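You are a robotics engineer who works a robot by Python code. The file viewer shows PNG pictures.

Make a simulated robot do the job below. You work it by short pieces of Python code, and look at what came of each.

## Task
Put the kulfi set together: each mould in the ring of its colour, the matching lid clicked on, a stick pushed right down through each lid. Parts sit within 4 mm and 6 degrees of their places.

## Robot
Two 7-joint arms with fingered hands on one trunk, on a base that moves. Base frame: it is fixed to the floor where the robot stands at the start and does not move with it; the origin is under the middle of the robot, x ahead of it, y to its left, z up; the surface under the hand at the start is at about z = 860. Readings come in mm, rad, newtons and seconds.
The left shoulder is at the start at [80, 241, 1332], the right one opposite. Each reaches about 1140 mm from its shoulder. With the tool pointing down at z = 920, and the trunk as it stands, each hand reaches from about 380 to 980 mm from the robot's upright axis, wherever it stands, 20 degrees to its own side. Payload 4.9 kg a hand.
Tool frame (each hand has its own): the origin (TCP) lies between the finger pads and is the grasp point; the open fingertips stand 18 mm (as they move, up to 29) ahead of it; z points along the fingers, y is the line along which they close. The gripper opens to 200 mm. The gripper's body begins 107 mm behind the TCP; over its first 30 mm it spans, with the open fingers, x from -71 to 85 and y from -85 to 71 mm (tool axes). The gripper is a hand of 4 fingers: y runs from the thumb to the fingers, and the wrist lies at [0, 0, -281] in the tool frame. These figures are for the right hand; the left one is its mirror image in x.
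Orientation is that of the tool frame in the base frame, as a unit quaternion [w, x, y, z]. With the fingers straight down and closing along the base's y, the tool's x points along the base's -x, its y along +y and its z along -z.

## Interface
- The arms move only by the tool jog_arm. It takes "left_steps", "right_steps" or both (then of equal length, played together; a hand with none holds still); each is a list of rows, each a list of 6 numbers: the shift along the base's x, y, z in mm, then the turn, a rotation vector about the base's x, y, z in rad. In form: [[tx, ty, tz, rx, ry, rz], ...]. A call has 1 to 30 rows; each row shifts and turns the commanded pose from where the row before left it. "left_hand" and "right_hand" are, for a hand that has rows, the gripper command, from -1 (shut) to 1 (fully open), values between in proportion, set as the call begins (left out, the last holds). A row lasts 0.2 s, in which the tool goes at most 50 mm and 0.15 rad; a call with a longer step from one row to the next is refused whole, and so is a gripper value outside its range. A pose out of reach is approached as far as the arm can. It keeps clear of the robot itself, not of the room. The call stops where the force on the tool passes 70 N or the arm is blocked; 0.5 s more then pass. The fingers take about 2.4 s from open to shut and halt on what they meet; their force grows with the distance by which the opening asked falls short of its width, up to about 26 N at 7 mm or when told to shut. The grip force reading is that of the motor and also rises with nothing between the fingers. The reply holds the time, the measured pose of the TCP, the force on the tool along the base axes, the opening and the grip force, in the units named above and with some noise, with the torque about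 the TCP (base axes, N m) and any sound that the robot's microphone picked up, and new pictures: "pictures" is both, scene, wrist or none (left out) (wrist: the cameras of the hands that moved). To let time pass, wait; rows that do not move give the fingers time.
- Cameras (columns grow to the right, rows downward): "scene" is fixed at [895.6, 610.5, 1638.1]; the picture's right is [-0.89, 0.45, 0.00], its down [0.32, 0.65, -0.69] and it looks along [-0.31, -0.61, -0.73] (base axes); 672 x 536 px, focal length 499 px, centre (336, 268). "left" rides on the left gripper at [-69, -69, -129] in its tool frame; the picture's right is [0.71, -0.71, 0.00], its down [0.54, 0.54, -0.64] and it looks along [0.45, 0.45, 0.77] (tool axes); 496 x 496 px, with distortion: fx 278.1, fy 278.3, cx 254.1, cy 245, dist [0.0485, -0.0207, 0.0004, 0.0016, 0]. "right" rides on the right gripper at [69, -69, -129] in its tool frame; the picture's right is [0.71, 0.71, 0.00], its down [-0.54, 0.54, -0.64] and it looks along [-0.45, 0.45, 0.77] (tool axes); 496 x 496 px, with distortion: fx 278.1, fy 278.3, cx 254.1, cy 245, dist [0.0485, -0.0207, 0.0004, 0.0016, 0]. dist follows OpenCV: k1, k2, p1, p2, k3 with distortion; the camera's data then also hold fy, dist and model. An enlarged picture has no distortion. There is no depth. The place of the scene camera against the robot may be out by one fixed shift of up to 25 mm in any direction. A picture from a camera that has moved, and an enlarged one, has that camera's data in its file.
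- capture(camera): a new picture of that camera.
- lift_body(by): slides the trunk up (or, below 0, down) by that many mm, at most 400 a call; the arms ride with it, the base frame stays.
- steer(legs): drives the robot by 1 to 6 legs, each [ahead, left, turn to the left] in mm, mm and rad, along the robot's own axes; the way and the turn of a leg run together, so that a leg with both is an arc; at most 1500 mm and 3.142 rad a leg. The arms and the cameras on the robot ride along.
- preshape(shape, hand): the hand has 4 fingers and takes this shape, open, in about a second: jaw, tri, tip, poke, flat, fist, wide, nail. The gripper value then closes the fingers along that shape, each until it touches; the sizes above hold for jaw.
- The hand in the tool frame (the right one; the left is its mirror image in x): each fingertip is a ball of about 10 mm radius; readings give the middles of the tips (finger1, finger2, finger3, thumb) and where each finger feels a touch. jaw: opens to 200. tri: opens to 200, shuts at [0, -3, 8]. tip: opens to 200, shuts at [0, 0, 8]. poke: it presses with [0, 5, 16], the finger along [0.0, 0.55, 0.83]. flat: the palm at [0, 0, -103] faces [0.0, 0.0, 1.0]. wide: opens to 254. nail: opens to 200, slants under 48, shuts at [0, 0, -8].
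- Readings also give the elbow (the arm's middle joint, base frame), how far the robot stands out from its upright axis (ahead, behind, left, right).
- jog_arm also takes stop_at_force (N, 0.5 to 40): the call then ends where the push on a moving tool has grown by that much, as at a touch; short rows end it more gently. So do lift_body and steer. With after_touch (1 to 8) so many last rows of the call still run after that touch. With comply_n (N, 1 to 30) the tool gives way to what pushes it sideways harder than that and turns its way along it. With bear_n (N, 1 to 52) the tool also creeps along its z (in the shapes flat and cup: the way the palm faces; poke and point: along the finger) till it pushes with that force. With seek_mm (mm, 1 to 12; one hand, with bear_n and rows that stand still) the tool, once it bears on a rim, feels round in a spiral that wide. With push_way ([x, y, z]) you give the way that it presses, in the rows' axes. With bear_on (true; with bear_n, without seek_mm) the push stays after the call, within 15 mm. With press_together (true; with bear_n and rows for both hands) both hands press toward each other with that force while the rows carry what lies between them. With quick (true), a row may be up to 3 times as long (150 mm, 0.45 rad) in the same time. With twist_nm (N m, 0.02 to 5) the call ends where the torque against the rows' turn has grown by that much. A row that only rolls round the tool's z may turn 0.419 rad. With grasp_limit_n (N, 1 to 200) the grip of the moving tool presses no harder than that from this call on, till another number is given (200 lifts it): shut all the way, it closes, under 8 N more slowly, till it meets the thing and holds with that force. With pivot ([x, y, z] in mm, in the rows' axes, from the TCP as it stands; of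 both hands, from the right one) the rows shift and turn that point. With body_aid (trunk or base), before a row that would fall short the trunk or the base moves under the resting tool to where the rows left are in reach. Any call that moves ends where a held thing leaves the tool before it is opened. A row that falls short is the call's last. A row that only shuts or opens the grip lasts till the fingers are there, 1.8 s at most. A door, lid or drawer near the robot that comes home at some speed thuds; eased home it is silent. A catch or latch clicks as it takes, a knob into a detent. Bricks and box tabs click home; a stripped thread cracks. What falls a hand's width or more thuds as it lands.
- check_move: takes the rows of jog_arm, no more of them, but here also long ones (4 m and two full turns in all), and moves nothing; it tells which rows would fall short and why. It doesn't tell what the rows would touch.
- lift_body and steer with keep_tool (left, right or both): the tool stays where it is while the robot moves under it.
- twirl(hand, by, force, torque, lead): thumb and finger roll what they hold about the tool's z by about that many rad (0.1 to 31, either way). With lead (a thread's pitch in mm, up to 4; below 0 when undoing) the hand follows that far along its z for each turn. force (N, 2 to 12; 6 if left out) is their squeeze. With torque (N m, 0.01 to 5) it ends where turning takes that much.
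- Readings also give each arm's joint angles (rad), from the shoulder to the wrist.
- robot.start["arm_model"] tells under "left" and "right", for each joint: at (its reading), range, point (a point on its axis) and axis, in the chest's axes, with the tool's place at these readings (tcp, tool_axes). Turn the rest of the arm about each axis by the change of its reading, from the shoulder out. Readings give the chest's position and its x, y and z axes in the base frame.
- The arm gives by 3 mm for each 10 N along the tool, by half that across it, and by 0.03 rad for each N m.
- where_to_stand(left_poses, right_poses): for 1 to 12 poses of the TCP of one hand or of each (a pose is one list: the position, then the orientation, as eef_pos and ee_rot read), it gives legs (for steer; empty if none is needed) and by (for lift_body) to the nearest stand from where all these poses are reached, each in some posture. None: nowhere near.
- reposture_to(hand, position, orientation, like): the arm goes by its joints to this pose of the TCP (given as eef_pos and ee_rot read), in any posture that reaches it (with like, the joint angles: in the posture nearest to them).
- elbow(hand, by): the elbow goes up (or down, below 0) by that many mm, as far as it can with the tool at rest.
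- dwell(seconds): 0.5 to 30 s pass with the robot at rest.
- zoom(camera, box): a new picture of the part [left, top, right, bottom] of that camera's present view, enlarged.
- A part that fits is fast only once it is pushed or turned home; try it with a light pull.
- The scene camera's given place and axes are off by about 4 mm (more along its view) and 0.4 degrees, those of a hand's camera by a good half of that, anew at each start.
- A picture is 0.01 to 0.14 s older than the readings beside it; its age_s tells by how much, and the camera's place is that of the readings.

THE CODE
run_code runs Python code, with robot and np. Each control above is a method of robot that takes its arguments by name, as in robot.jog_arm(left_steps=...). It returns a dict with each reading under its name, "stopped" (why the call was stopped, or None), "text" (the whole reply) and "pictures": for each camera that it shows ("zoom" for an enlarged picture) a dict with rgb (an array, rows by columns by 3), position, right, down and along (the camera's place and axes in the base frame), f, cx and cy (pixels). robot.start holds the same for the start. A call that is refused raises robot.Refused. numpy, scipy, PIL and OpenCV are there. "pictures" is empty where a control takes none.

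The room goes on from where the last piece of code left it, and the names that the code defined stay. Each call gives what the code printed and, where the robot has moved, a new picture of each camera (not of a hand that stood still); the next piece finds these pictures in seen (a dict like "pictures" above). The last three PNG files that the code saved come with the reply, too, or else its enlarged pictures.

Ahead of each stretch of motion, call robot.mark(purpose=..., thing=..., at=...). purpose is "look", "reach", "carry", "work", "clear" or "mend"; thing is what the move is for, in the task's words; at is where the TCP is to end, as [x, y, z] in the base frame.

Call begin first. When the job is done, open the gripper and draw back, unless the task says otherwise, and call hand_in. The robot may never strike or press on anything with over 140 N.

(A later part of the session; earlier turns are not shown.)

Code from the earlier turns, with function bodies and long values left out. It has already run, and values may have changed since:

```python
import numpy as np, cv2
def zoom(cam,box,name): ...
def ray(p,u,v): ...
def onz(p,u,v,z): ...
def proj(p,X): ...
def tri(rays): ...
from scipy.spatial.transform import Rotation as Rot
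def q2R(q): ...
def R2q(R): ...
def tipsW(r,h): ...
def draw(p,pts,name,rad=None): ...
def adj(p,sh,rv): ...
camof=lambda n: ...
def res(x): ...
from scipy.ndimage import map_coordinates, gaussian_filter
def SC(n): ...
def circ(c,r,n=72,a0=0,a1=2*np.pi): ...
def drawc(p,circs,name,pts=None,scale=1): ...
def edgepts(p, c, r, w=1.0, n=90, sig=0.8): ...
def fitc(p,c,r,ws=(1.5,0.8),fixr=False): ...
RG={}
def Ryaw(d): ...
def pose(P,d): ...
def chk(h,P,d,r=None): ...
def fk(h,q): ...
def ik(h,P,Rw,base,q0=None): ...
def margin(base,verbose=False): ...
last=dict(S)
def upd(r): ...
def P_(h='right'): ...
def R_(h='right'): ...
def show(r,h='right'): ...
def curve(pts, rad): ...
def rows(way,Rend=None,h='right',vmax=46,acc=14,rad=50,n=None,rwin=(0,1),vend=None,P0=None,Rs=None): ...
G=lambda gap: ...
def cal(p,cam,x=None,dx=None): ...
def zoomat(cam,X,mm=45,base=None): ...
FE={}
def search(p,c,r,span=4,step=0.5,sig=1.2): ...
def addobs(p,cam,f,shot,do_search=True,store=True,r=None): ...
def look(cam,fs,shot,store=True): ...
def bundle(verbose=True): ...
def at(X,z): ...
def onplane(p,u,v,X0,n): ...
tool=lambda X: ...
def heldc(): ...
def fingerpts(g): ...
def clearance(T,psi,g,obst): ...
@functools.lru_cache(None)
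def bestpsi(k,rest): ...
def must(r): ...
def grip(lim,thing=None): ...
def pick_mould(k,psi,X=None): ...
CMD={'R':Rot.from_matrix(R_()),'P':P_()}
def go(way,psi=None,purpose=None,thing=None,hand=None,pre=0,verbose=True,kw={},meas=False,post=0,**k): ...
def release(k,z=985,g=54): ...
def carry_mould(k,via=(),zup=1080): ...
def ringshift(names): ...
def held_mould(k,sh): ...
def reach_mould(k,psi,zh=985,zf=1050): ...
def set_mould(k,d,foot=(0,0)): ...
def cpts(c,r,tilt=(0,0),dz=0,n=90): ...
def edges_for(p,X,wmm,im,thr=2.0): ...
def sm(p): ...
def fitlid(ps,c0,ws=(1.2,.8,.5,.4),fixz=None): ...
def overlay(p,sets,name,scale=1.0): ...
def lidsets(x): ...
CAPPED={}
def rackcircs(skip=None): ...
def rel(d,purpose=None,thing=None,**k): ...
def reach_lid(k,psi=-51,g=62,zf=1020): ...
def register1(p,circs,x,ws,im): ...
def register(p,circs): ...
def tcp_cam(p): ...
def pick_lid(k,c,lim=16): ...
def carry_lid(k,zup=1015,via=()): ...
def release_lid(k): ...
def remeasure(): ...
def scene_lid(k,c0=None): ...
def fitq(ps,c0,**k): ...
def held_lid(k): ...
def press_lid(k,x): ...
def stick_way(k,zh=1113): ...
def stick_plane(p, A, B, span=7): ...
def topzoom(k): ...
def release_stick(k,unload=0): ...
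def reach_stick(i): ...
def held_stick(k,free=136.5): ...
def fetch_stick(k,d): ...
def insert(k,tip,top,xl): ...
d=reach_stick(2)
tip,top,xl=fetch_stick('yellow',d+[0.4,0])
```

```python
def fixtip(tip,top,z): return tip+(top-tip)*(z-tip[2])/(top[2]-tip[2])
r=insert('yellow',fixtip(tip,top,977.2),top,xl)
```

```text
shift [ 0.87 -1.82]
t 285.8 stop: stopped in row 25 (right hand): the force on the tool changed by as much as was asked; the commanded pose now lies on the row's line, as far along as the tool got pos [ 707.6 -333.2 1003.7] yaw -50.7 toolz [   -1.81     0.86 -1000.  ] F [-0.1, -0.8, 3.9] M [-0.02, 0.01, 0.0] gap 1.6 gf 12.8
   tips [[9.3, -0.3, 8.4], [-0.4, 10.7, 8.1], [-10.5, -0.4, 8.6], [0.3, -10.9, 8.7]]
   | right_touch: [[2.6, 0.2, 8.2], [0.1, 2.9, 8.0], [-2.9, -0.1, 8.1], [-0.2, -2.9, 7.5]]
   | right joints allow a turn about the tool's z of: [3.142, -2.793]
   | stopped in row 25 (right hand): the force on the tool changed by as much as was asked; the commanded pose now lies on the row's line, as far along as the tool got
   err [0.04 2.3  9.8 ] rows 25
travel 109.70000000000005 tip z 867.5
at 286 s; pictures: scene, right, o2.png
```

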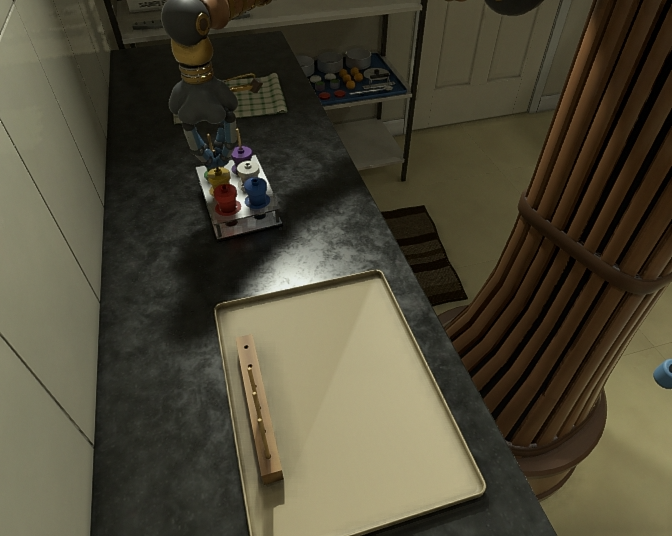

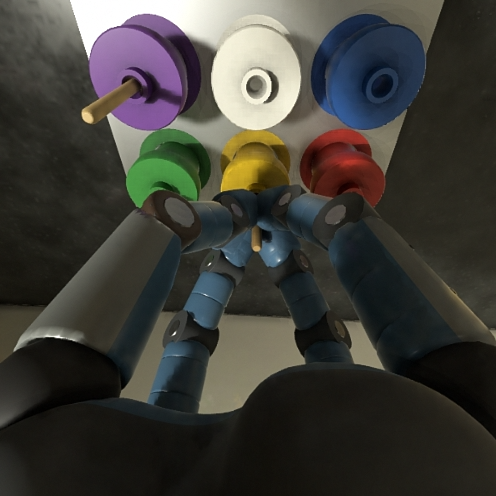

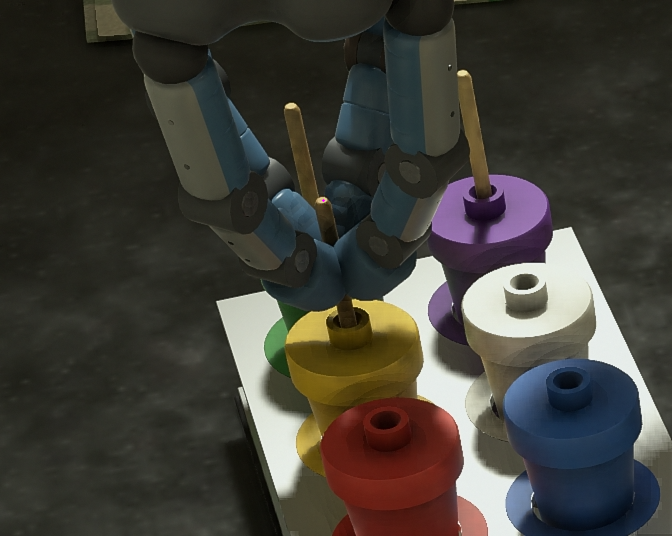

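```python
release_stick('yellow')
d=reach_stick(3)
assert np.hypot(*d)<4
CMD['P'][2]=(CMD['P'][2]+P_()[2])/2
tip,top,xl=fetch_stick('white',d+[0.4,0])
```

```text
t 292.7 stop: None pos [ 823.   205.  1035.8] yaw -51.3 toolz [    0.     0. -1000.] F [0.8, -0.9, 0.1] M [0.01, -0.01, 0.0] gap 29.3 gf 0.1
   tips [[24.3, 0.8, 8.1], [0.1, 25.0, 8.0], [-24.6, 0.0, 7.3], [0.1, -25.0, 8.5]]
   | right joints allow a turn about the tool's z of: [2.443, -3.316]
   err [-0.06 -1.27 -2.2 ] rows 17
stick [ 822.24  205.71 1011.5 ] tcp_cam [ 821.89  204.16 1035.51] cmd [ 823.04  205.95 1037.45] d [  0.34   1.55 -24.01] 2.9999999999999987
t 294.3 stop: None pos [823.1 205.9 999.3] yaw -51.3 toolz [    0.     0. -1000.] F [0.6, -0.1, -0.6] M [0.01, -0.03, 0.01] gap 29.3 gf 0.0
   tips [[24.3, 0.8, 8.1], [0.1, 25.0, 8.0], [-24.6, 0.0, 7.3], [0.1, -25.0, 8.5]]
   | right joints allow a turn about the tool's z of: [2.618, -3.316]
   err [-0.68 -1.6  -0.7 ] rows 5
t 296.0 stop: None pos [823.  205.9 999.2] yaw -51.3 toolz [    0.     0. -1000.] F [0.0, 0.2, 0.3] M [0.02, -0.02, 0.01] gap 1.8 gf 12.6
   tips [[9.6, 0.3, 7.9], [-0.3, 10.7, 8.2], [-9.2, 0.2, 8.6], [0.7, -10.2, 7.2]]
   | left_mean force: [-0.27, -0.11, 0.07]
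   | right_mean force: [0.02, 0.03, 0.19]
   | right_touch: [[3.5, -0.2, 8.2], [0.0, 2.5, 7.9], [-3.1, 0.0, 8.1], [0.7, -2.9, 8.5]]
   | right joints allow a turn about the tool's z of: [2.618, -3.316]
t 301.4 stop: None pos [ 641.1 -328.9 1113.1] yaw -50.8 toolz [    0.     0. -1000.] F [0.5, -0.2, -0.1] M [-0.08, -0.01, 0.04] gap 1.8 gf 11.8
   tips [[9.2, 0.4, 8.3], [-0.3, 10.7, 8.2], [-9.2, 0.2, 8.6], [1.2, -9.5, 6.8]]
   | right_touch: [[3.4, 0.2, 8.5], [-0.1, 2.8, 8.0], [-2.7, -1.1, 7.8], [-0.4, -2.9, 8.0]]
   | right joints allow a turn about the tool's z of: [2.967, -2.967]
   err [ 0.62 -0.26  0.1 ] rows 21
  reg [ 0.18 -1.83  0.96  1.58 -0.96  1.49] inl 523 1165
  lid [ 640.21 -329.38  964.49] [-0.3  -0.48] 325 [0.16 0.24 0.18]
  r 3.0499999999999985 3.0499999999999985 tip [ 638.81 -330.92  977.  ] grip [ 641.17 -331.13 1105.1 ] free 136.10202020202019 length 150.14343434343436 lean mm/100 [-1.84  0.16] hole-tip [  1.41   1.54 -12.51] hole-grip [  -0.96    1.75 -140.61]
at 301 s; pictures: scene, right, o1.png, o2.png
```

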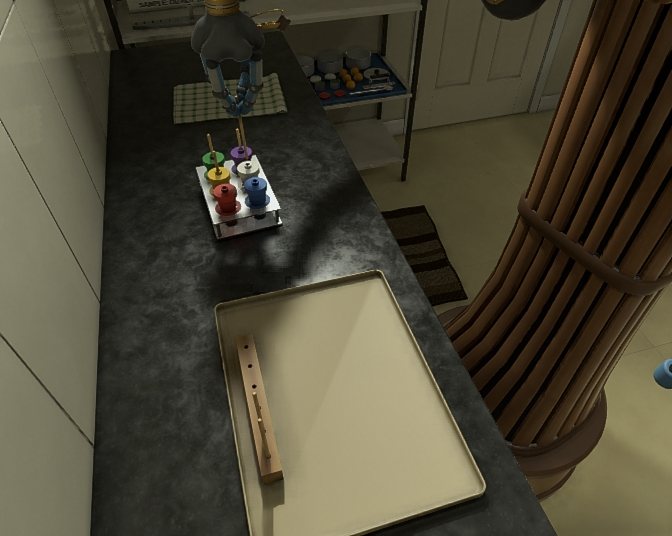

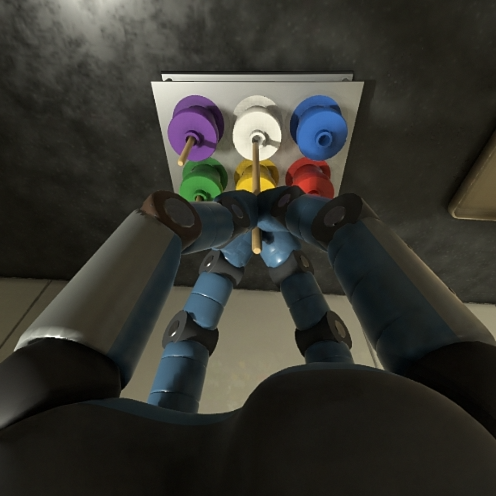

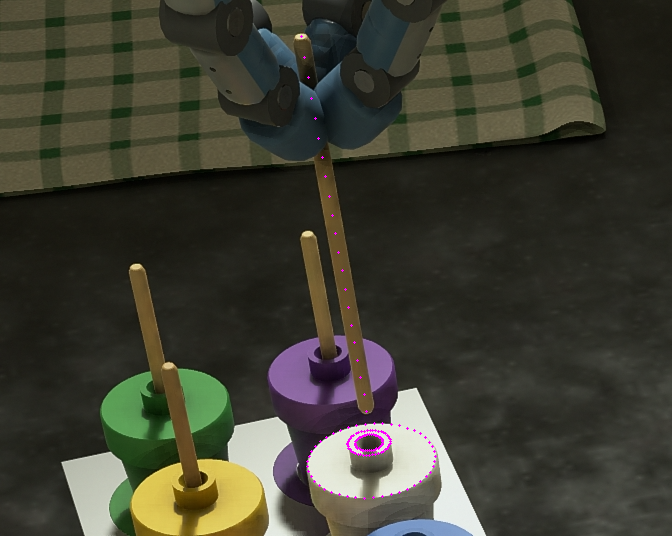

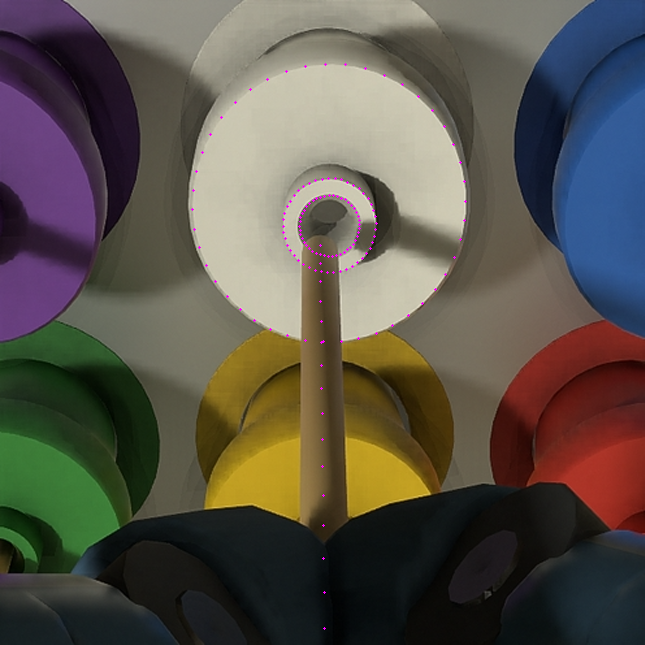

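```python
def insert(k,tip,top,xl):
    ax=(tip-top)/(top[2]-tip[2]);ent=tip+ax*(tip[2]-964.3);d=xl[:3]-ent;print('shift',d[:2])
    assert np.hypot(*d[:2])<6 and np.hypot(*ax[:2])<0.045
    z0=P_()[2];h0=top[2]+8-964.3;tot=tip[2]-858
    dz=np.r_[0,2.5,6.5,np.linspace(11.3,tot,23)]
    s=np.clip((dz-25)/70,0,1)*(np.hypot(*ax[:2])>0.008)
    lat=np.outer(np.clip(dz/6.5,0,1),d[:2])+np.outer(h0-(1-s)*(h0-dz),ax[:2])
    rv=np.outer(s,np.cross(ax,[0,0,-1]))
    A=np.c_[lat,-dz,rv];rr=[list(map(float,a)) for a in np.diff(A,axis=0)]
    robot.mark(purpose='work',thing='stick into the '+k+' lid',at=[float(round(a,1)) for a in at(xl,1004)])
    r=upd(robot.jog_arm(right_steps=rr,stop_at_force=10));show(r)
    CMD['P']=P_();CMD['R']=Rot.from_rotvec(rv[-1])*CMD['R']
    print('travel',z0-P_()[2],'tip z',tip[2]-(z0-P_()[2]))
    p2=cal(zoomat('S',at(CAPPED[k],985),60),'S');overlay(p2,[np.array([at(CAPPED[k],z) for z in (1015,1015)])],'o2')
    return r
r=insert('white',tip,top,xl)
```

```text
shift [1.64 1.52]
t 307.1 stop: stopped in row 25 (right hand): the force on the tool changed by as much as was asked; the commanded pose now lies on the row's line, as far along as the tool got pos [ 639.1 -327.9 1001.8] yaw -50.8 toolz [  13.42    0.27 -999.91] F [-0.6, 0.1, 2.1] M [-0.02, 0.0, 0.0] gap 2.0 gf 11.8
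   tips [[10.2, -0.2, 7.5], [-0.3, 10.7, 8.2], [-9.2, 0.2, 8.6], [1.2, -9.5, 6.8]]
   | right_touch: [[2.5, 0.1, 8.0], [1.1, 2.8, 8.1], [-3.0, -0.3, 7.9], [-0.3, -3.1, 8.1]]
   | right joints allow a turn about the tool's z of: [2.967, -2.967]
   | stopped in row 25 (right hand): the force on the tool changed by as much as was asked; the commanded pose now lies on the row's line, as far along as the tool got
travel 111.29999999999995 tip z 865.6979797979798
at 307 s; pictures: scene, right, o2.png
```

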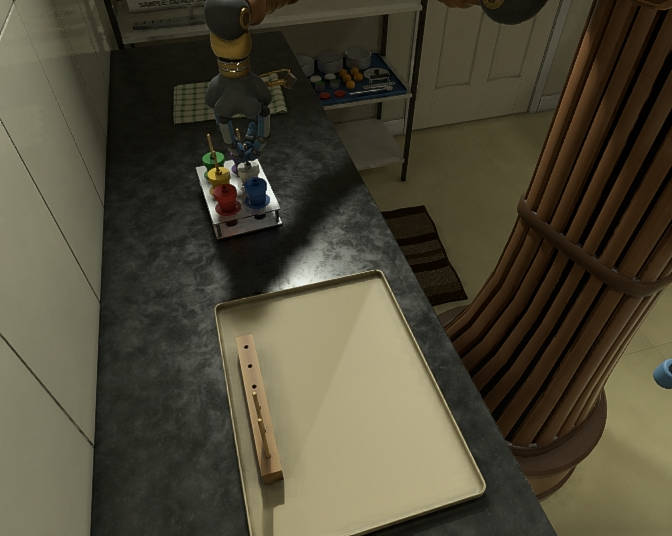

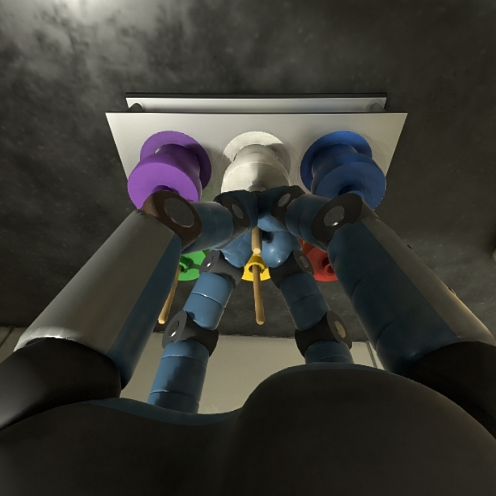

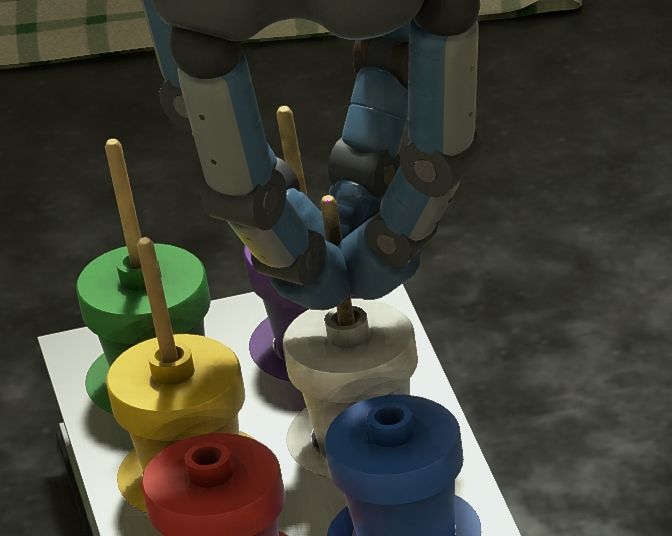

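```python
release_stick('white')
d=reach_stick(4)
assert np.hypot(*d)<4
CMD['P'][2]=(CMD['P'][2]+P_()[2])/2
tip,top,xl=fetch_stick('blue',d+[0.4,0])
```

```text
t 314.3 stop: None pos [ 833.9  245.6 1036. ] yaw -50.8 toolz [  -3.52   -2.76 -999.99] F [0.0, -0.7, 0.1] M [0.01, 0.02, -0.01] gap 29.1 gf 0.1
   tips [[24.6, 0.2, 8.5], [0.4, 24.4, 8.5], [-24.6, -0.5, 9.3], [0.1, -24.8, 8.4]]
   | right joints allow a turn about the tool's z of: [2.618, -3.316]
   err [ 3.32 -0.04 -2.  ] rows 18
stick [ 829.78  245.42 1011.5 ] tcp_cam [ 833.27  244.69 1035.91] cmd [ 831.41  245.63 1037.5 ] d [ -3.48   0.73 -24.41] 2.9999999999999987
t 315.5 stop: None pos [ 828.8  245.5 1000.8] yaw -50.8 toolz [  -3.52   -2.76 -999.99] F [0.3, -0.1, 0.1] M [0.01, 0.0, 0.03] gap 29.1 gf 0.0
   tips [[24.6, 0.2, 8.5], [0.4, 24.4, 8.5], [-24.6, -0.5, 9.3], [0.1, -24.8, 8.4]]
   | right joints allow a turn about the tool's z of: [2.618, -3.316]
   err [ 0.47 -0.87  0.8 ] rows 5
t 317.0 stop: None pos [ 828.8  245.4 1000.8] yaw -50.8 toolz [  -3.52   -2.76 -999.99] F [0.5, 0.4, 0.7] M [0.0, -0.01, -0.02] gap 1.1 gf 12.2
   tips [[9.9, 0.2, 7.6], [-0.4, 10.6, 8.4], [-10.1, -0.2, 7.5], [0.0, -9.6, 7.9]]
   | left_mean force: [-0.03, 0.22, 0.15]
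   | right_mean force: [0.1, 0.04, 0.19]
   | right_touch: [[2.5, -0.3, 7.7], [0.0, 2.8, 7.4], [-2.7, -0.4, 7.9], [0.0, -2.7, 7.4]]
   | right joints allow a turn about the tool's z of: [2.618, -3.316]
t 322.0 stop: None pos [ 645.7 -263.9 1113.5] yaw -50.8 toolz [  -3.52   -2.76 -999.99] F [0.3, 0.2, 0.4] M [-0.02, 0.01, 0.0] gap 0.3 gf 12.4
   tips [[9.9, 0.2, 7.6], [-0.4, 10.6, 8.4], [-10.1, -0.2, 7.5], [0.0, -9.6, 7.9]]
   | right_touch: [[3.3, -0.6, 8.4], [-0.8, 2.8, 7.7], [-3.1, -0.2, 7.6], [-0.1, -2.5, 8.0]]
   | right joints allow a turn about the tool's z of: [2.793, -3.142]
   err [-0.98 -0.77  0.5 ] rows 20
  reg [-0.25 -1.9   0.66  0.26  1.08  0.99] inl 478 1134
  lid [ 646.77 -264.09  964.5 ] [-0.19 -0.15] 312 [0.13 0.1  0.09]
  r 2.9999999999999987 2.9999999999999987 tip [ 646.3  -264.48  974.49] grip [ 646.05 -265.14 1105.5 ] free 139.01111111111106 length 149.25454545454556 lean mm/100 [0.19 0.5 ] hole-tip [ 0.47  0.4  -9.99] hole-grip [   0.72    1.05 -141.  ]
at 322 s; pictures: scene, right, o1.png, o2.png
```

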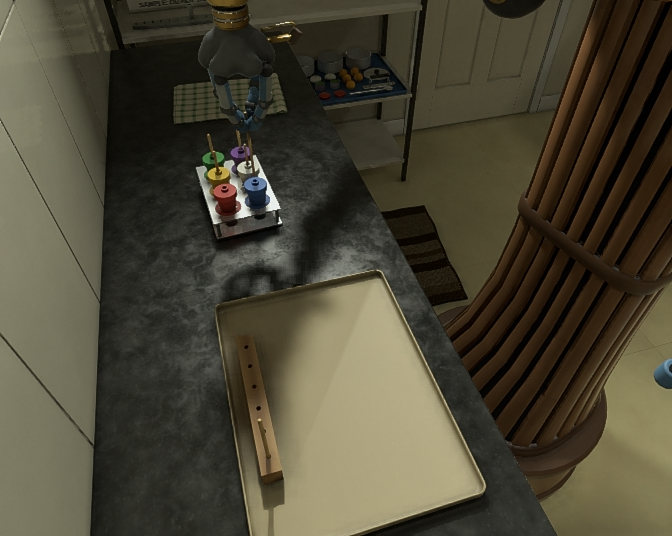

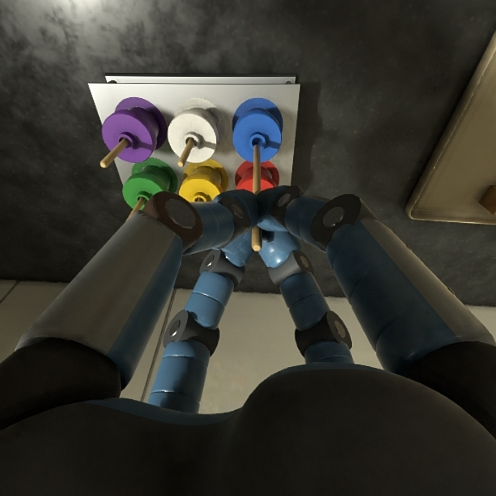

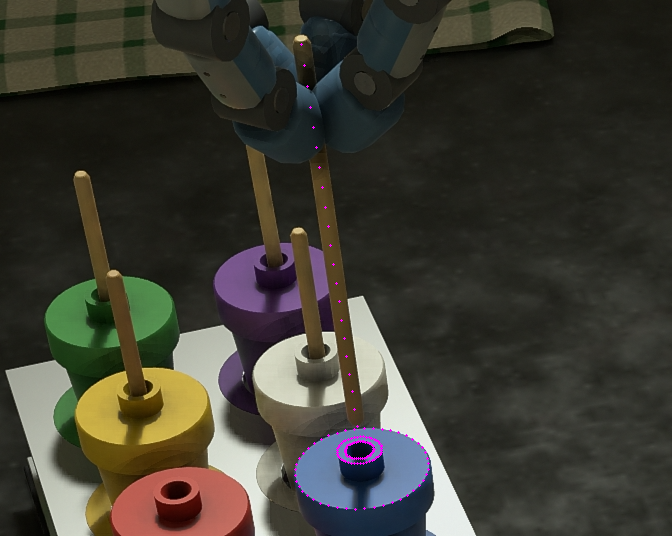

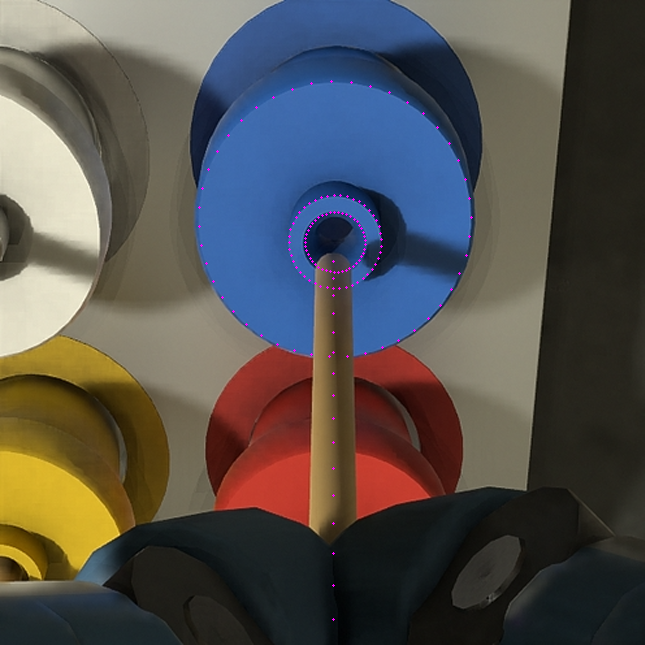

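```python
r=insert('blue',fixtip(tip,top,976.2),top,xl)
```

```text
shift [0.45 0.34]
t 327.7 stop: stopped in row 25 (right hand): the force on the tool changed by as much as was asked; the commanded pose now lies on the row's line, as far along as the tool got pos [ 647.6 -262.6 1003.8] yaw -50.8 toolz [  -3.52   -2.76 -999.99] F [0.2, -0.5, 1.6] M [0.0, -0.01, 0.03] gap 0.0 gf 11.7
   tips [[9.9, 0.2, 7.6], [-0.4, 10.6, 8.4], [-10.1, -0.2, 7.5], [0.0, -9.6, 7.9]]
   | right_touch: [[3.7, -1.2, 8.3], [-0.5, 3.0, 7.5], [-2.8, -0.1, 8.0], [0.6, -3.1, 8.2]]
   | right joints allow a turn about the tool's z of: [2.967, -3.142]
   | stopped in row 25 (right hand): the force on the tool changed by as much as was asked; the commanded pose now lies on the row's line, as far along as the tool got
travel 109.70000000000005 tip z 866.5
at 328 s; pictures: scene, right, o2.png
```

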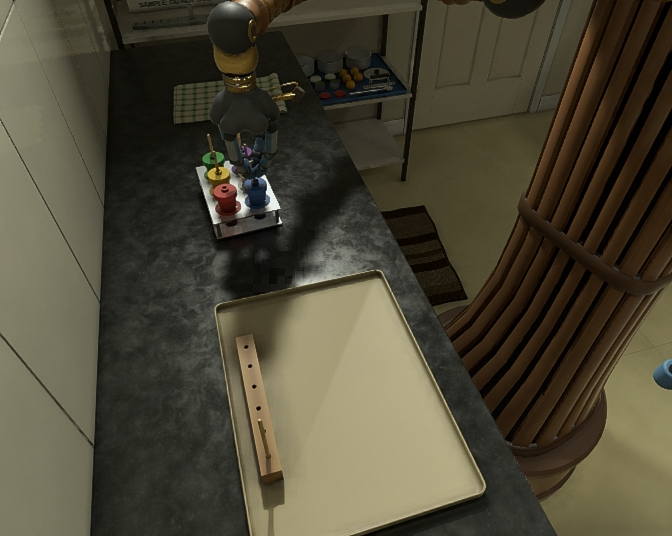

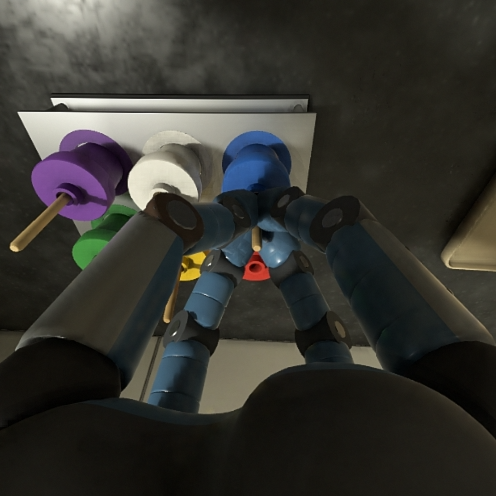

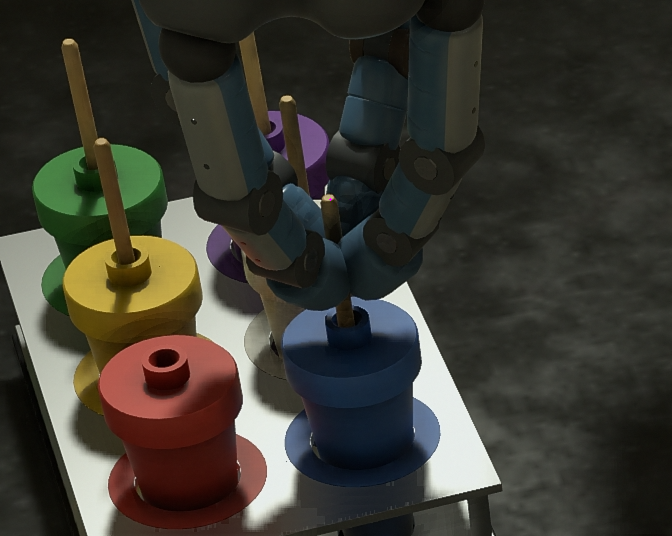

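```python
release_stick('blue')
d=reach_stick(5)
assert np.hypot(*d)<4.5
CMD['P'][2]=(CMD['P'][2]+P_()[2])/2
tip,top,xl=fetch_stick('red',d+[0.4,0])
```

```text
t 334.6 stop: None pos [ 839.7  282.5 1037.8] yaw -51.2 toolz [   3.61   -1.73 -999.99] F [0.5, -0.3, 0.5] M [-0.06, -0.02, -0.02] gap 29.8 gf 0.1
   tips [[24.8, -0.3, 7.8], [0.3, 23.6, 7.0], [-23.5, -0.8, 8.0], [-0.4, -25.1, 8.3]]
   | right joints allow a turn about the tool's z of: [2.618, -3.316]
   err [ 1.64 -2.44 -0.2 ] rows 18
stick [ 837.26  284.66 1011.5 ] tcp_cam [ 839.08  282.97 1038.36] cmd [ 838.47  284.33 1037.95] d [ -1.82   1.68 -26.86] 2.9999999999999987
t 336.0 stop: None pos [836.2 286.2 999. ] yaw -51.2 toolz [   5.41   -2.59 -999.98] F [0.4, -0.3, -0.3] M [0.03, -0.03, -0.02] gap 29.8 gf 0.1
   tips [[24.8, -0.3, 7.8], [0.3, 23.6, 7.0], [-23.5, -0.8, 8.0], [-0.4, -25.1, 8.3]]
   | right joints allow a turn about the tool's z of: [2.618, -3.316]
   err [-0.86  0.19 -1.  ] rows 5
t 337.5 stop: None pos [836.2 286.3 999. ] yaw -51.2 toolz [   3.61   -1.73 -999.99] F [0.1, -0.1, 0.0] M [0.0, 0.01, 0.0] gap 0.0 gf 12.7
   tips [[10.6, -0.4, 9.3], [-0.3, 10.2, 7.8], [-8.9, -0.1, 8.7], [0.2, -9.5, 8.6]]
   | left_mean force: [0.1, 0.13, 0.17]
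   | right_mean force: [0.06, 0.18, 0.27]
   | right_touch: [[3.7, 0.5, 9.4], [-0.3, 3.3, 7.7], [-1.8, -0.4, 8.2], [0.4, -3.3, 7.7]]
   | right joints allow a turn about the tool's z of: [2.618, -3.316]
t 342.7 stop: None pos [ 713.5 -271.1 1110.5] yaw -51.2 toolz [    0.94    -2.67 -1000.  ] F [-0.3, -0.5, -0.6] M [0.0, 0.01, -0.01] gap 0.8 gf 11.6
   tips [[10.6, -0.5, 8.6], [-0.3, 10.2, 7.8], [-8.9, -0.1, 8.7], [0.2, -9.5, 8.6]]
   | right_touch: [[4.1, -0.1, 7.6], [-0.4, 3.1, 8.1], [-1.9, 0.1, 8.4], [0.5, -3.1, 7.7]]
   | right joints allow a turn about the tool's z of: [2.967, -2.967]
   err [-0.31 -0.13 -2.5 ] rows 21
  reg [-1.17 -1.69  0.61  2.18 -2.61  1.47] inl 601 1313
  lid [ 713.16 -271.22  964.45] [-0.17 -0.1 ] 303 [0.11 0.17 0.15]
  r 3.0499999999999985 2.9999999999999987 tip [ 713.55 -272.03  974.48] grip [ 713.07 -272.81 1102.5 ] free 136.0212121212121 length 149.90101010101012 lean mm/100 [0.38 0.61] hole-tip [ -0.39   0.82 -10.02] hole-grip [   0.09    1.6  -138.05]
at 343 s; pictures: scene, right, o1.png, o2.png
```

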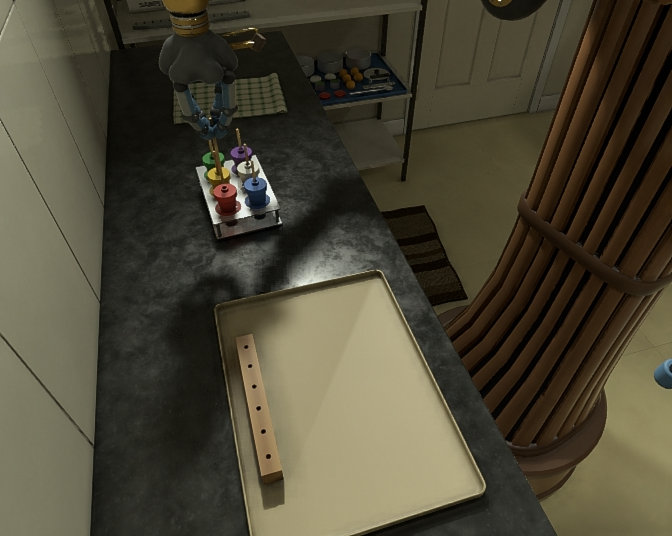

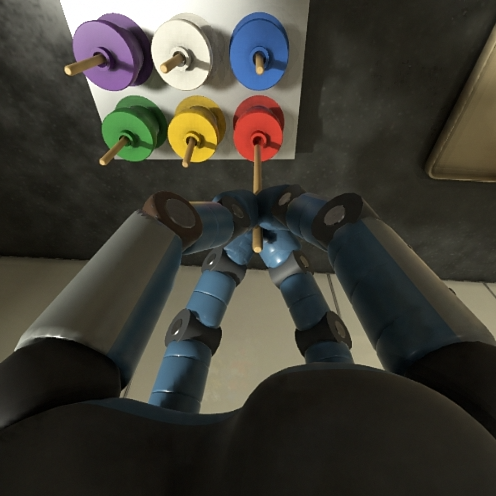

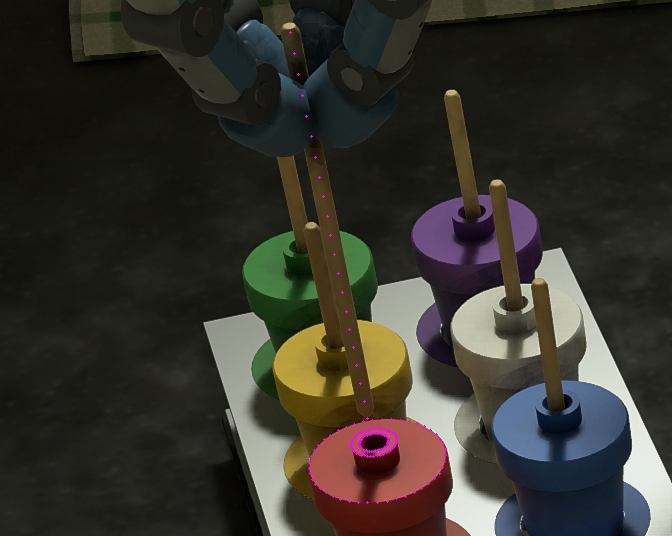

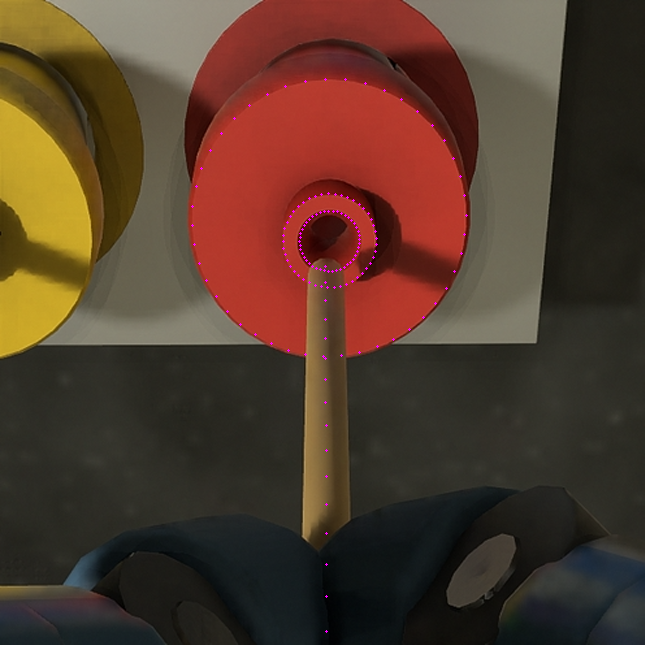

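```python
r=insert('red',fixtip(tip,top,976.3),top,xl)
```

```text
shift [-0.43  0.75]
t 348.5 stop: stopped in row 25 (right hand): the force on the tool changed by as much as was asked; the commanded pose now lies on the row's line, as far along as the tool got pos [ 713.3 -270.7 1000.9] yaw -51.2 toolz [   2.74   -3.53 -999.99] F [0.3, 0.2, 2.9] M [-0.01, -0.01, -0.04] gap 0.4 gf 12.4
   tips [[10.6, -0.5, 8.6], [-0.3, 10.2, 7.8], [-8.9, -0.1, 8.7], [0.0, -8.7, 8.3]]
   | right_touch: [[4.1, -0.5, 8.0], [-0.1, 3.6, 7.5], [-1.7, -0.1, 8.8], [0.2, -1.7, 7.2]]
   | right joints allow a turn about the tool's z of: [2.967, -2.967]
   | stopped in row 25 (right hand): the force on the tool changed by as much as was asked; the commanded pose now lies on the row's line, as far along as the tool got
travel 109.60000000000002 tip z 866.6999999999999
at 348 s; pictures: scene, right, o2.png
```

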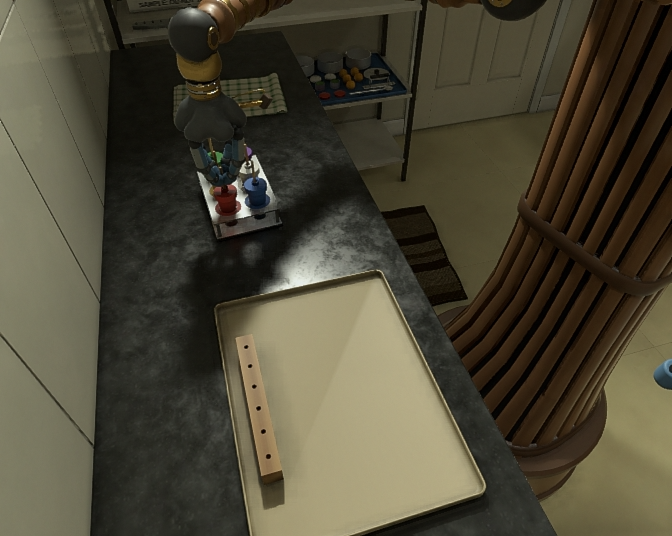

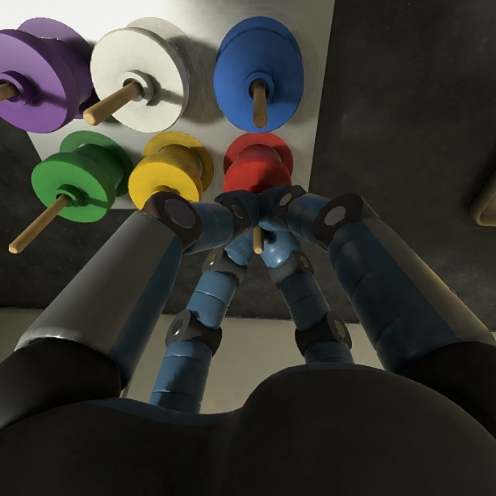

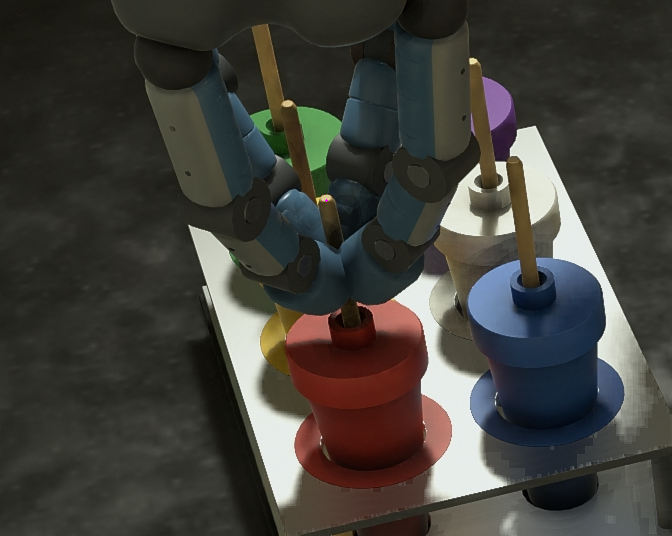

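```python
release_stick('red')
must(go([at(CMD['P'],1095),[625,-325,1150]],-51,'clear','kulfi set',hand=1.0,vmax=24,acc=8,rad=40,post=1))
T=P_()
pw=cal(robot.zoom(camera='right',box=[130,50,390,290])['pictures']['zoom'],'R')
dx=register(pw,rackcircs());pr=adj(pw,dx[:3],dx[3:]/1000)
ps=cal(zoomat('S',[675,-335,965],105),'S')
sets=[]
for k in RG:
    n,x=max([fitq([ps,pr],CAPPED[k]+[a,b,0]) for a in(-.8,.8) for b in(-.8,.8)],key=lambda o:o[0])
    c=fitc(ps,FE['R'+k],29,ws=(.9,.6),fixr=True)[0]
    C=x[:3]
    n1,d1,r1=stick_plane(ps,at(C,1011),at(C,970),span=3);n2,d2,r2=stick_plane(pr,at(C,1011),at(C,970),span=3)
    line=lambda z: np.r_[np.linalg.solve(np.array([n1[:2],n2[:2]]),[d1-n1[2]*z,d2-n2[2]*z]),z]
    print(k,'lid z %.1f'%x[2],'off ring',(x[:3]-c)[:2],'tilt',np.degrees(x[3:]),'| stick at collar',(line(964)-C)[:2],'lean deg',np.degrees((line(1010)-line(970))[:2]/40),'inl',n)
    sets+=lidsets(x)[:1]+[np.array([line(1015.3)]*2)]
overlay(ps,sets,'o1',1.3);overlay(pr,sets,'o2',1.5)
```

```text
t 353.4 stop: None pos [ 625.1 -323.5 1149.1] yaw -51.2 toolz [    1.8     -0.86 -1000.  ] F [0.0, -1.0, 0.3] M [-0.02, 0.0, -0.04] gap 199.5 gf 0.1
   tips [[110.0, 0.6, 8.1], [0.2, 110.4, 7.8], [-110.0, 0.7, 7.7], [0.3, -110.7, 7.3]]
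   | right joints allow a turn about the tool's z of: [3.142, -2.967]
   err [ 0.1  1.5 -0.9] rows 11
  reg [ 0.52 -2.41 -1.34  2.35 -1.07  0.83] inl 696 1352
purple lid z 964.3 off ring [-0.36  0.81] tilt [-0.46 -0.01] | stick at collar [-0.36  0.16] lean deg [ 0.81 -0.76] inl 258
white lid z 964.2 off ring [-0.93  0.23] tilt [-0.36 -0.31] | stick at collar [-0.39  0.48] lean deg [ 0.03 -0.15] inl 255
blue lid z 964.2 off ring [-0.9  -0.54] tilt [-0.23 -0.2 ] | stick at collar [0.6  0.16] lean deg [-0.48 -0.7 ] inl 258
red lid z 964.2 off ring [-0.51 -0.86] tilt [-0.2  -0.19] | stick at collar [0.24 0.18] lean deg [-1.14 -0.75] inl 228
yellow lid z 964.2 off ring [-0.15 -0.59] tilt [-0.32 -0.3 ] | stick at collar [0.21 1.04] lean deg [1.14 2.47] inl 234
green lid z 964.3 off ring [-0.71  0.71] tilt [-0.36 -0.09] | stick at collar [-0.59 -0.62] lean deg [0.26 0.25] inl 221
at 353 s; pictures: scene, right, o1.png, o2.png
```

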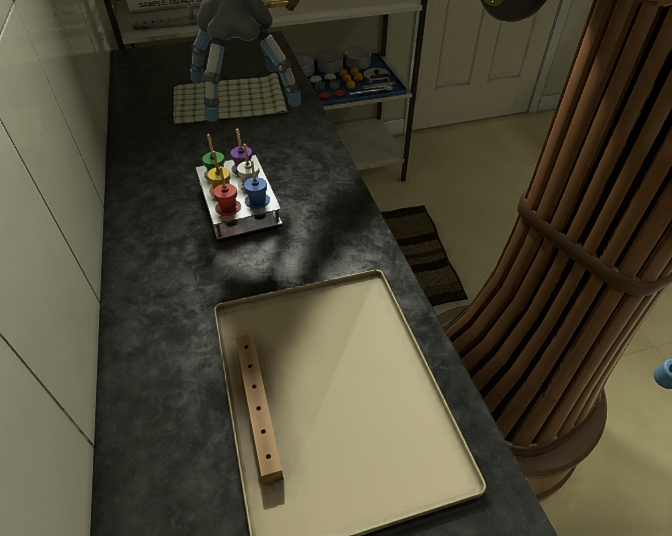

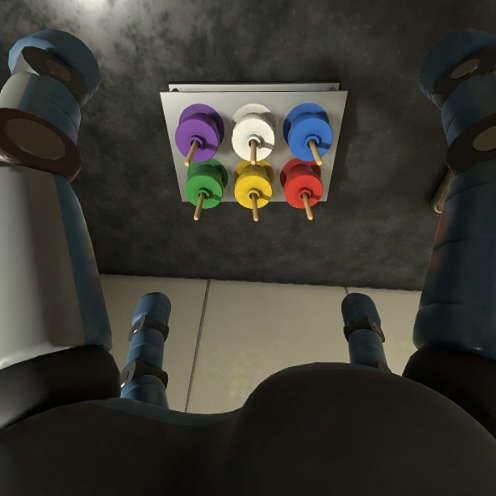

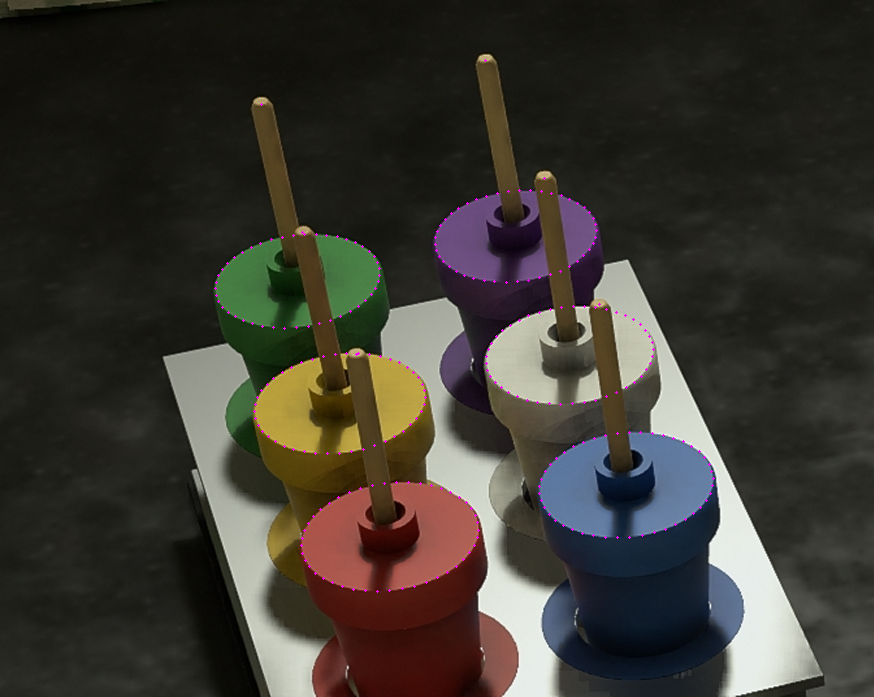

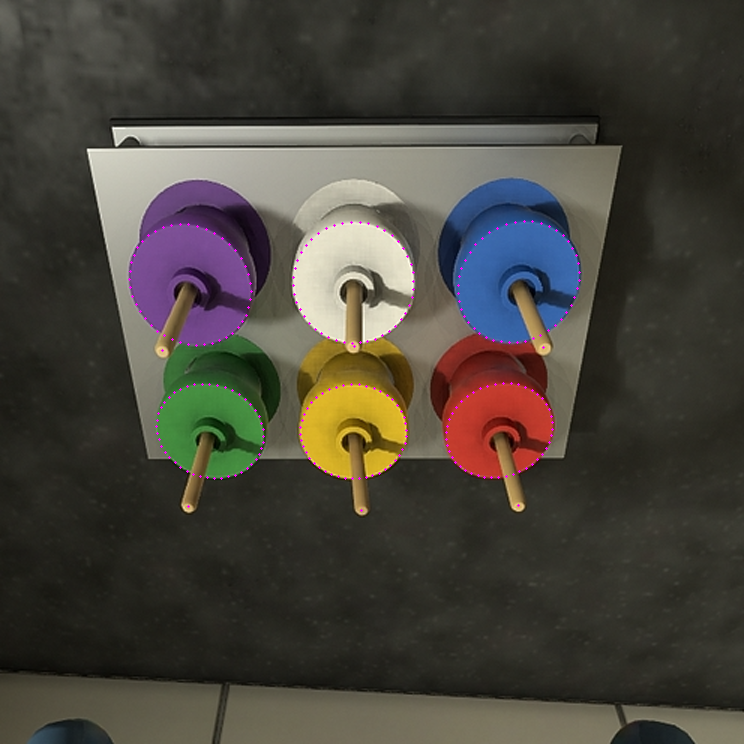

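```python
for k in ('yellow','red','white','blue','green','purple'):
    pr2=adj(cal(zoomat('R',at(CAPPED[k],985),38),'R'),dx[:3],dx[3:]/1000);ps2=cal(zoomat('S',at(CAPPED[k],985),45),'S')
    n,x=max([fitq([ps2,pr2],CAPPED[k]+[a,b,0]) for a in(-.5,.5) for b in(-.5,.5)],key=lambda o:o[0]);C=x[:3]
    n1,d1,r1=stick_plane(ps2,at(C,1012),at(C,966),span=4.5);n2,d2,r2=stick_plane(pr2,at(C,1012),at(C,968),span=4.5)
    line=lambda z: np.r_[np.linalg.solve(np.array([n1[:2],n2[:2]]),[d1-n1[2]*z,d2-n2[2]*z]),z]
    axl=Rot.from_rotvec([x[3],x[4],0]).apply([0,0,1.])
    offs={z:(line(z)-(C+axl*(z-C[2])))[:2] for z in (1015,958,940,866)}
    print(k,n,r1,r2,{z:np.round(v,1) for z,v in offs.items()},'lean %.1f deg'%np.degrees(np.linalg.norm(offs[1015]-offs[866])/149))
    if k=='yellow':
        L_=np.array([line(z) for z in np.linspace(964,1015,21)]);overlay(ps2,lidsets(x)+[L_],'o1',1.3);overlay(pr2,lidsets(x)+[L_],'o2',1.3)
```

```text
yellow 276 3.0499999999999985 2.9999999999999987 {1015: array([1.4, 3.3]), 958: array([-0. ,  0.4]), 940: array([-0.5, -0.5]), 866: array([-2.3, -4.4])} lean 3.3 deg
red 270 3.0499999999999985 3.0499999999999985 {1015: array([-0.7, -0.6]), 958: array([0.3, 0.1]), 940: array([0.6, 0.3]), 866: array([1.9, 1.2])} lean 1.2 deg
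white 290 2.9999999999999987 3.0499999999999985 {1015: array([-0.3, -0. ]), 958: array([-0.6,  0.4]), 940: array([-0.6,  0.5]), 866: array([-1. ,  1.1])} lean 0.5 deg
blue 285 2.949999999999999 3.0999999999999983 {1015: array([ 0.3, -0.5]), 958: array([0.4, 0.1]), 940: array([0.5, 0.2]), 866: array([0.7, 1. ])} lean 0.6 deg
green 271 3.0999999999999983 3.0999999999999983 {1015: array([-0.5, -0.7]), 958: array([-0.5, -0.2]), 940: array([-0.5, -0.1]), 866: array([-0.5,  0.6])} lean 0.5 deg
purple 292 3.0999999999999983 3.0999999999999983 {1015: array([ 0.4, -0.6]), 958: array([-0.5,  0.3]), 940: array([-0.8,  0.6]), 866: array([-1.9,  1.9])} lean 1.3 deg
at 353 s; pictures: o1.png, o2.png
```

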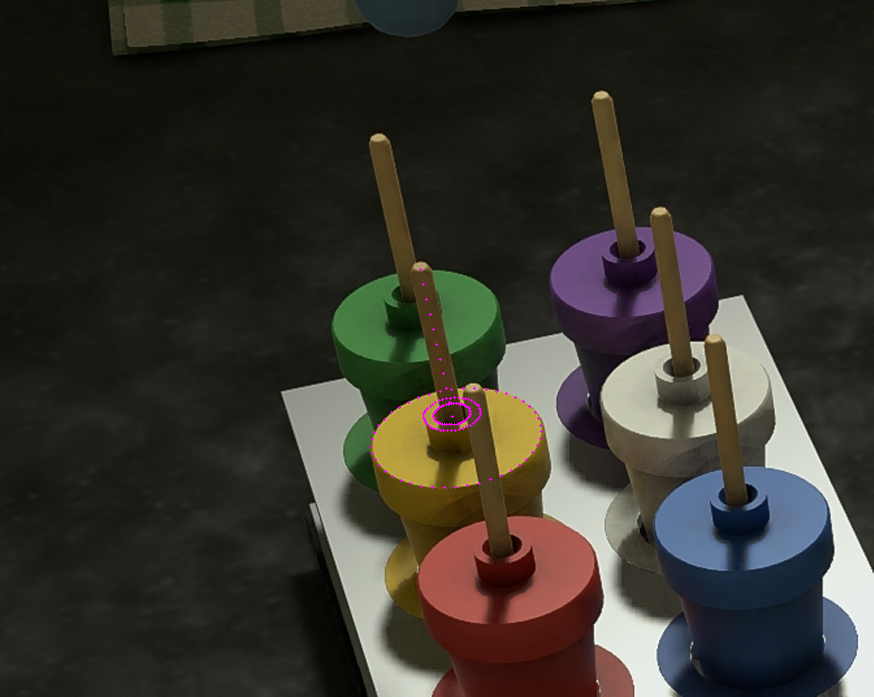

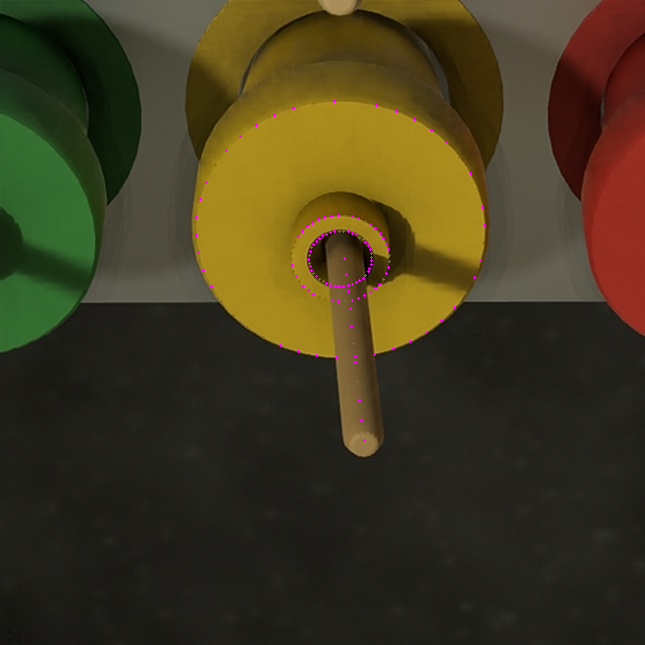

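```python
k='yellow';axs=np.array([-0.022,-0.052,-1]);Cy=np.array([706.55,-337.1,958.])
onstick=lambda z: Cy+[0,0.4,0]-axs*(z-958)
Rg=Rot.from_rotvec(np.cross([0,0,-1],axs)).as_matrix()@Ryaw(-51)
h=onstick(1042)+[0.5,1.9,0]
must(go([at(h,1085),h],Rg,'mend','stick in the yellow lid',hand=G(30),vmax=20,acc=8,rad=35,rwin=(0,.8),post=1))
raw=robot.capture(camera='right')['pictures']['right'];Tc,Rtc=tcp_cam(raw)
pw=cal(robot.zoom(camera='right',box=[70,0,440,250])['pictures']['zoom'],'R');dx=register(pw,rackcircs())
Treg=Rot.from_rotvec(dx[3:]/1000).apply(Tc-pw['position'])+pw['position']+dx[:3]
print(Treg,onstick(Treg[2])-Treg,last['right_finger_gap'])
pr=adj(cal(zoomat('R',onstick(1000),45),'R'),dx[:3],dx[3:]/1000)
overlay(pr,[np.array([onstick(z) for z in np.linspace(964,1015,21)]),np.array([Treg+Rtc[:,2]*s for s in np.linspace(0,25,21)])],'o1',1.3)
```

```text
t 356.0 stop: None pos [ 709.9 -328.8 1041.8] yaw -51.2 toolz [ -17.9   -51.25 -998.53] F [0.6, 0.0, -0.4] M [0.0, -0.01, 0.0] gap 34.6 gf 0.1
   tips [[27.1, 0.2, 9.3], [0.0, 26.3, 8.8], [-27.2, 0.0, 8.5], [0.3, -28.5, 8.7]]
   | right joints allow a turn about the tool's z of: [2.967, -2.967]
   err [ 1.    1.63 -0.2 ] rows 11
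  reg [-0.65 -1.86 -0.81  3.06 -1.94  1.73] inl 658 1192
[ 709.63 -330.96 1041.17] [-1.25 -1.41  0.  ] 34.6
at 356 s; pictures: scene, right, o1.png
```

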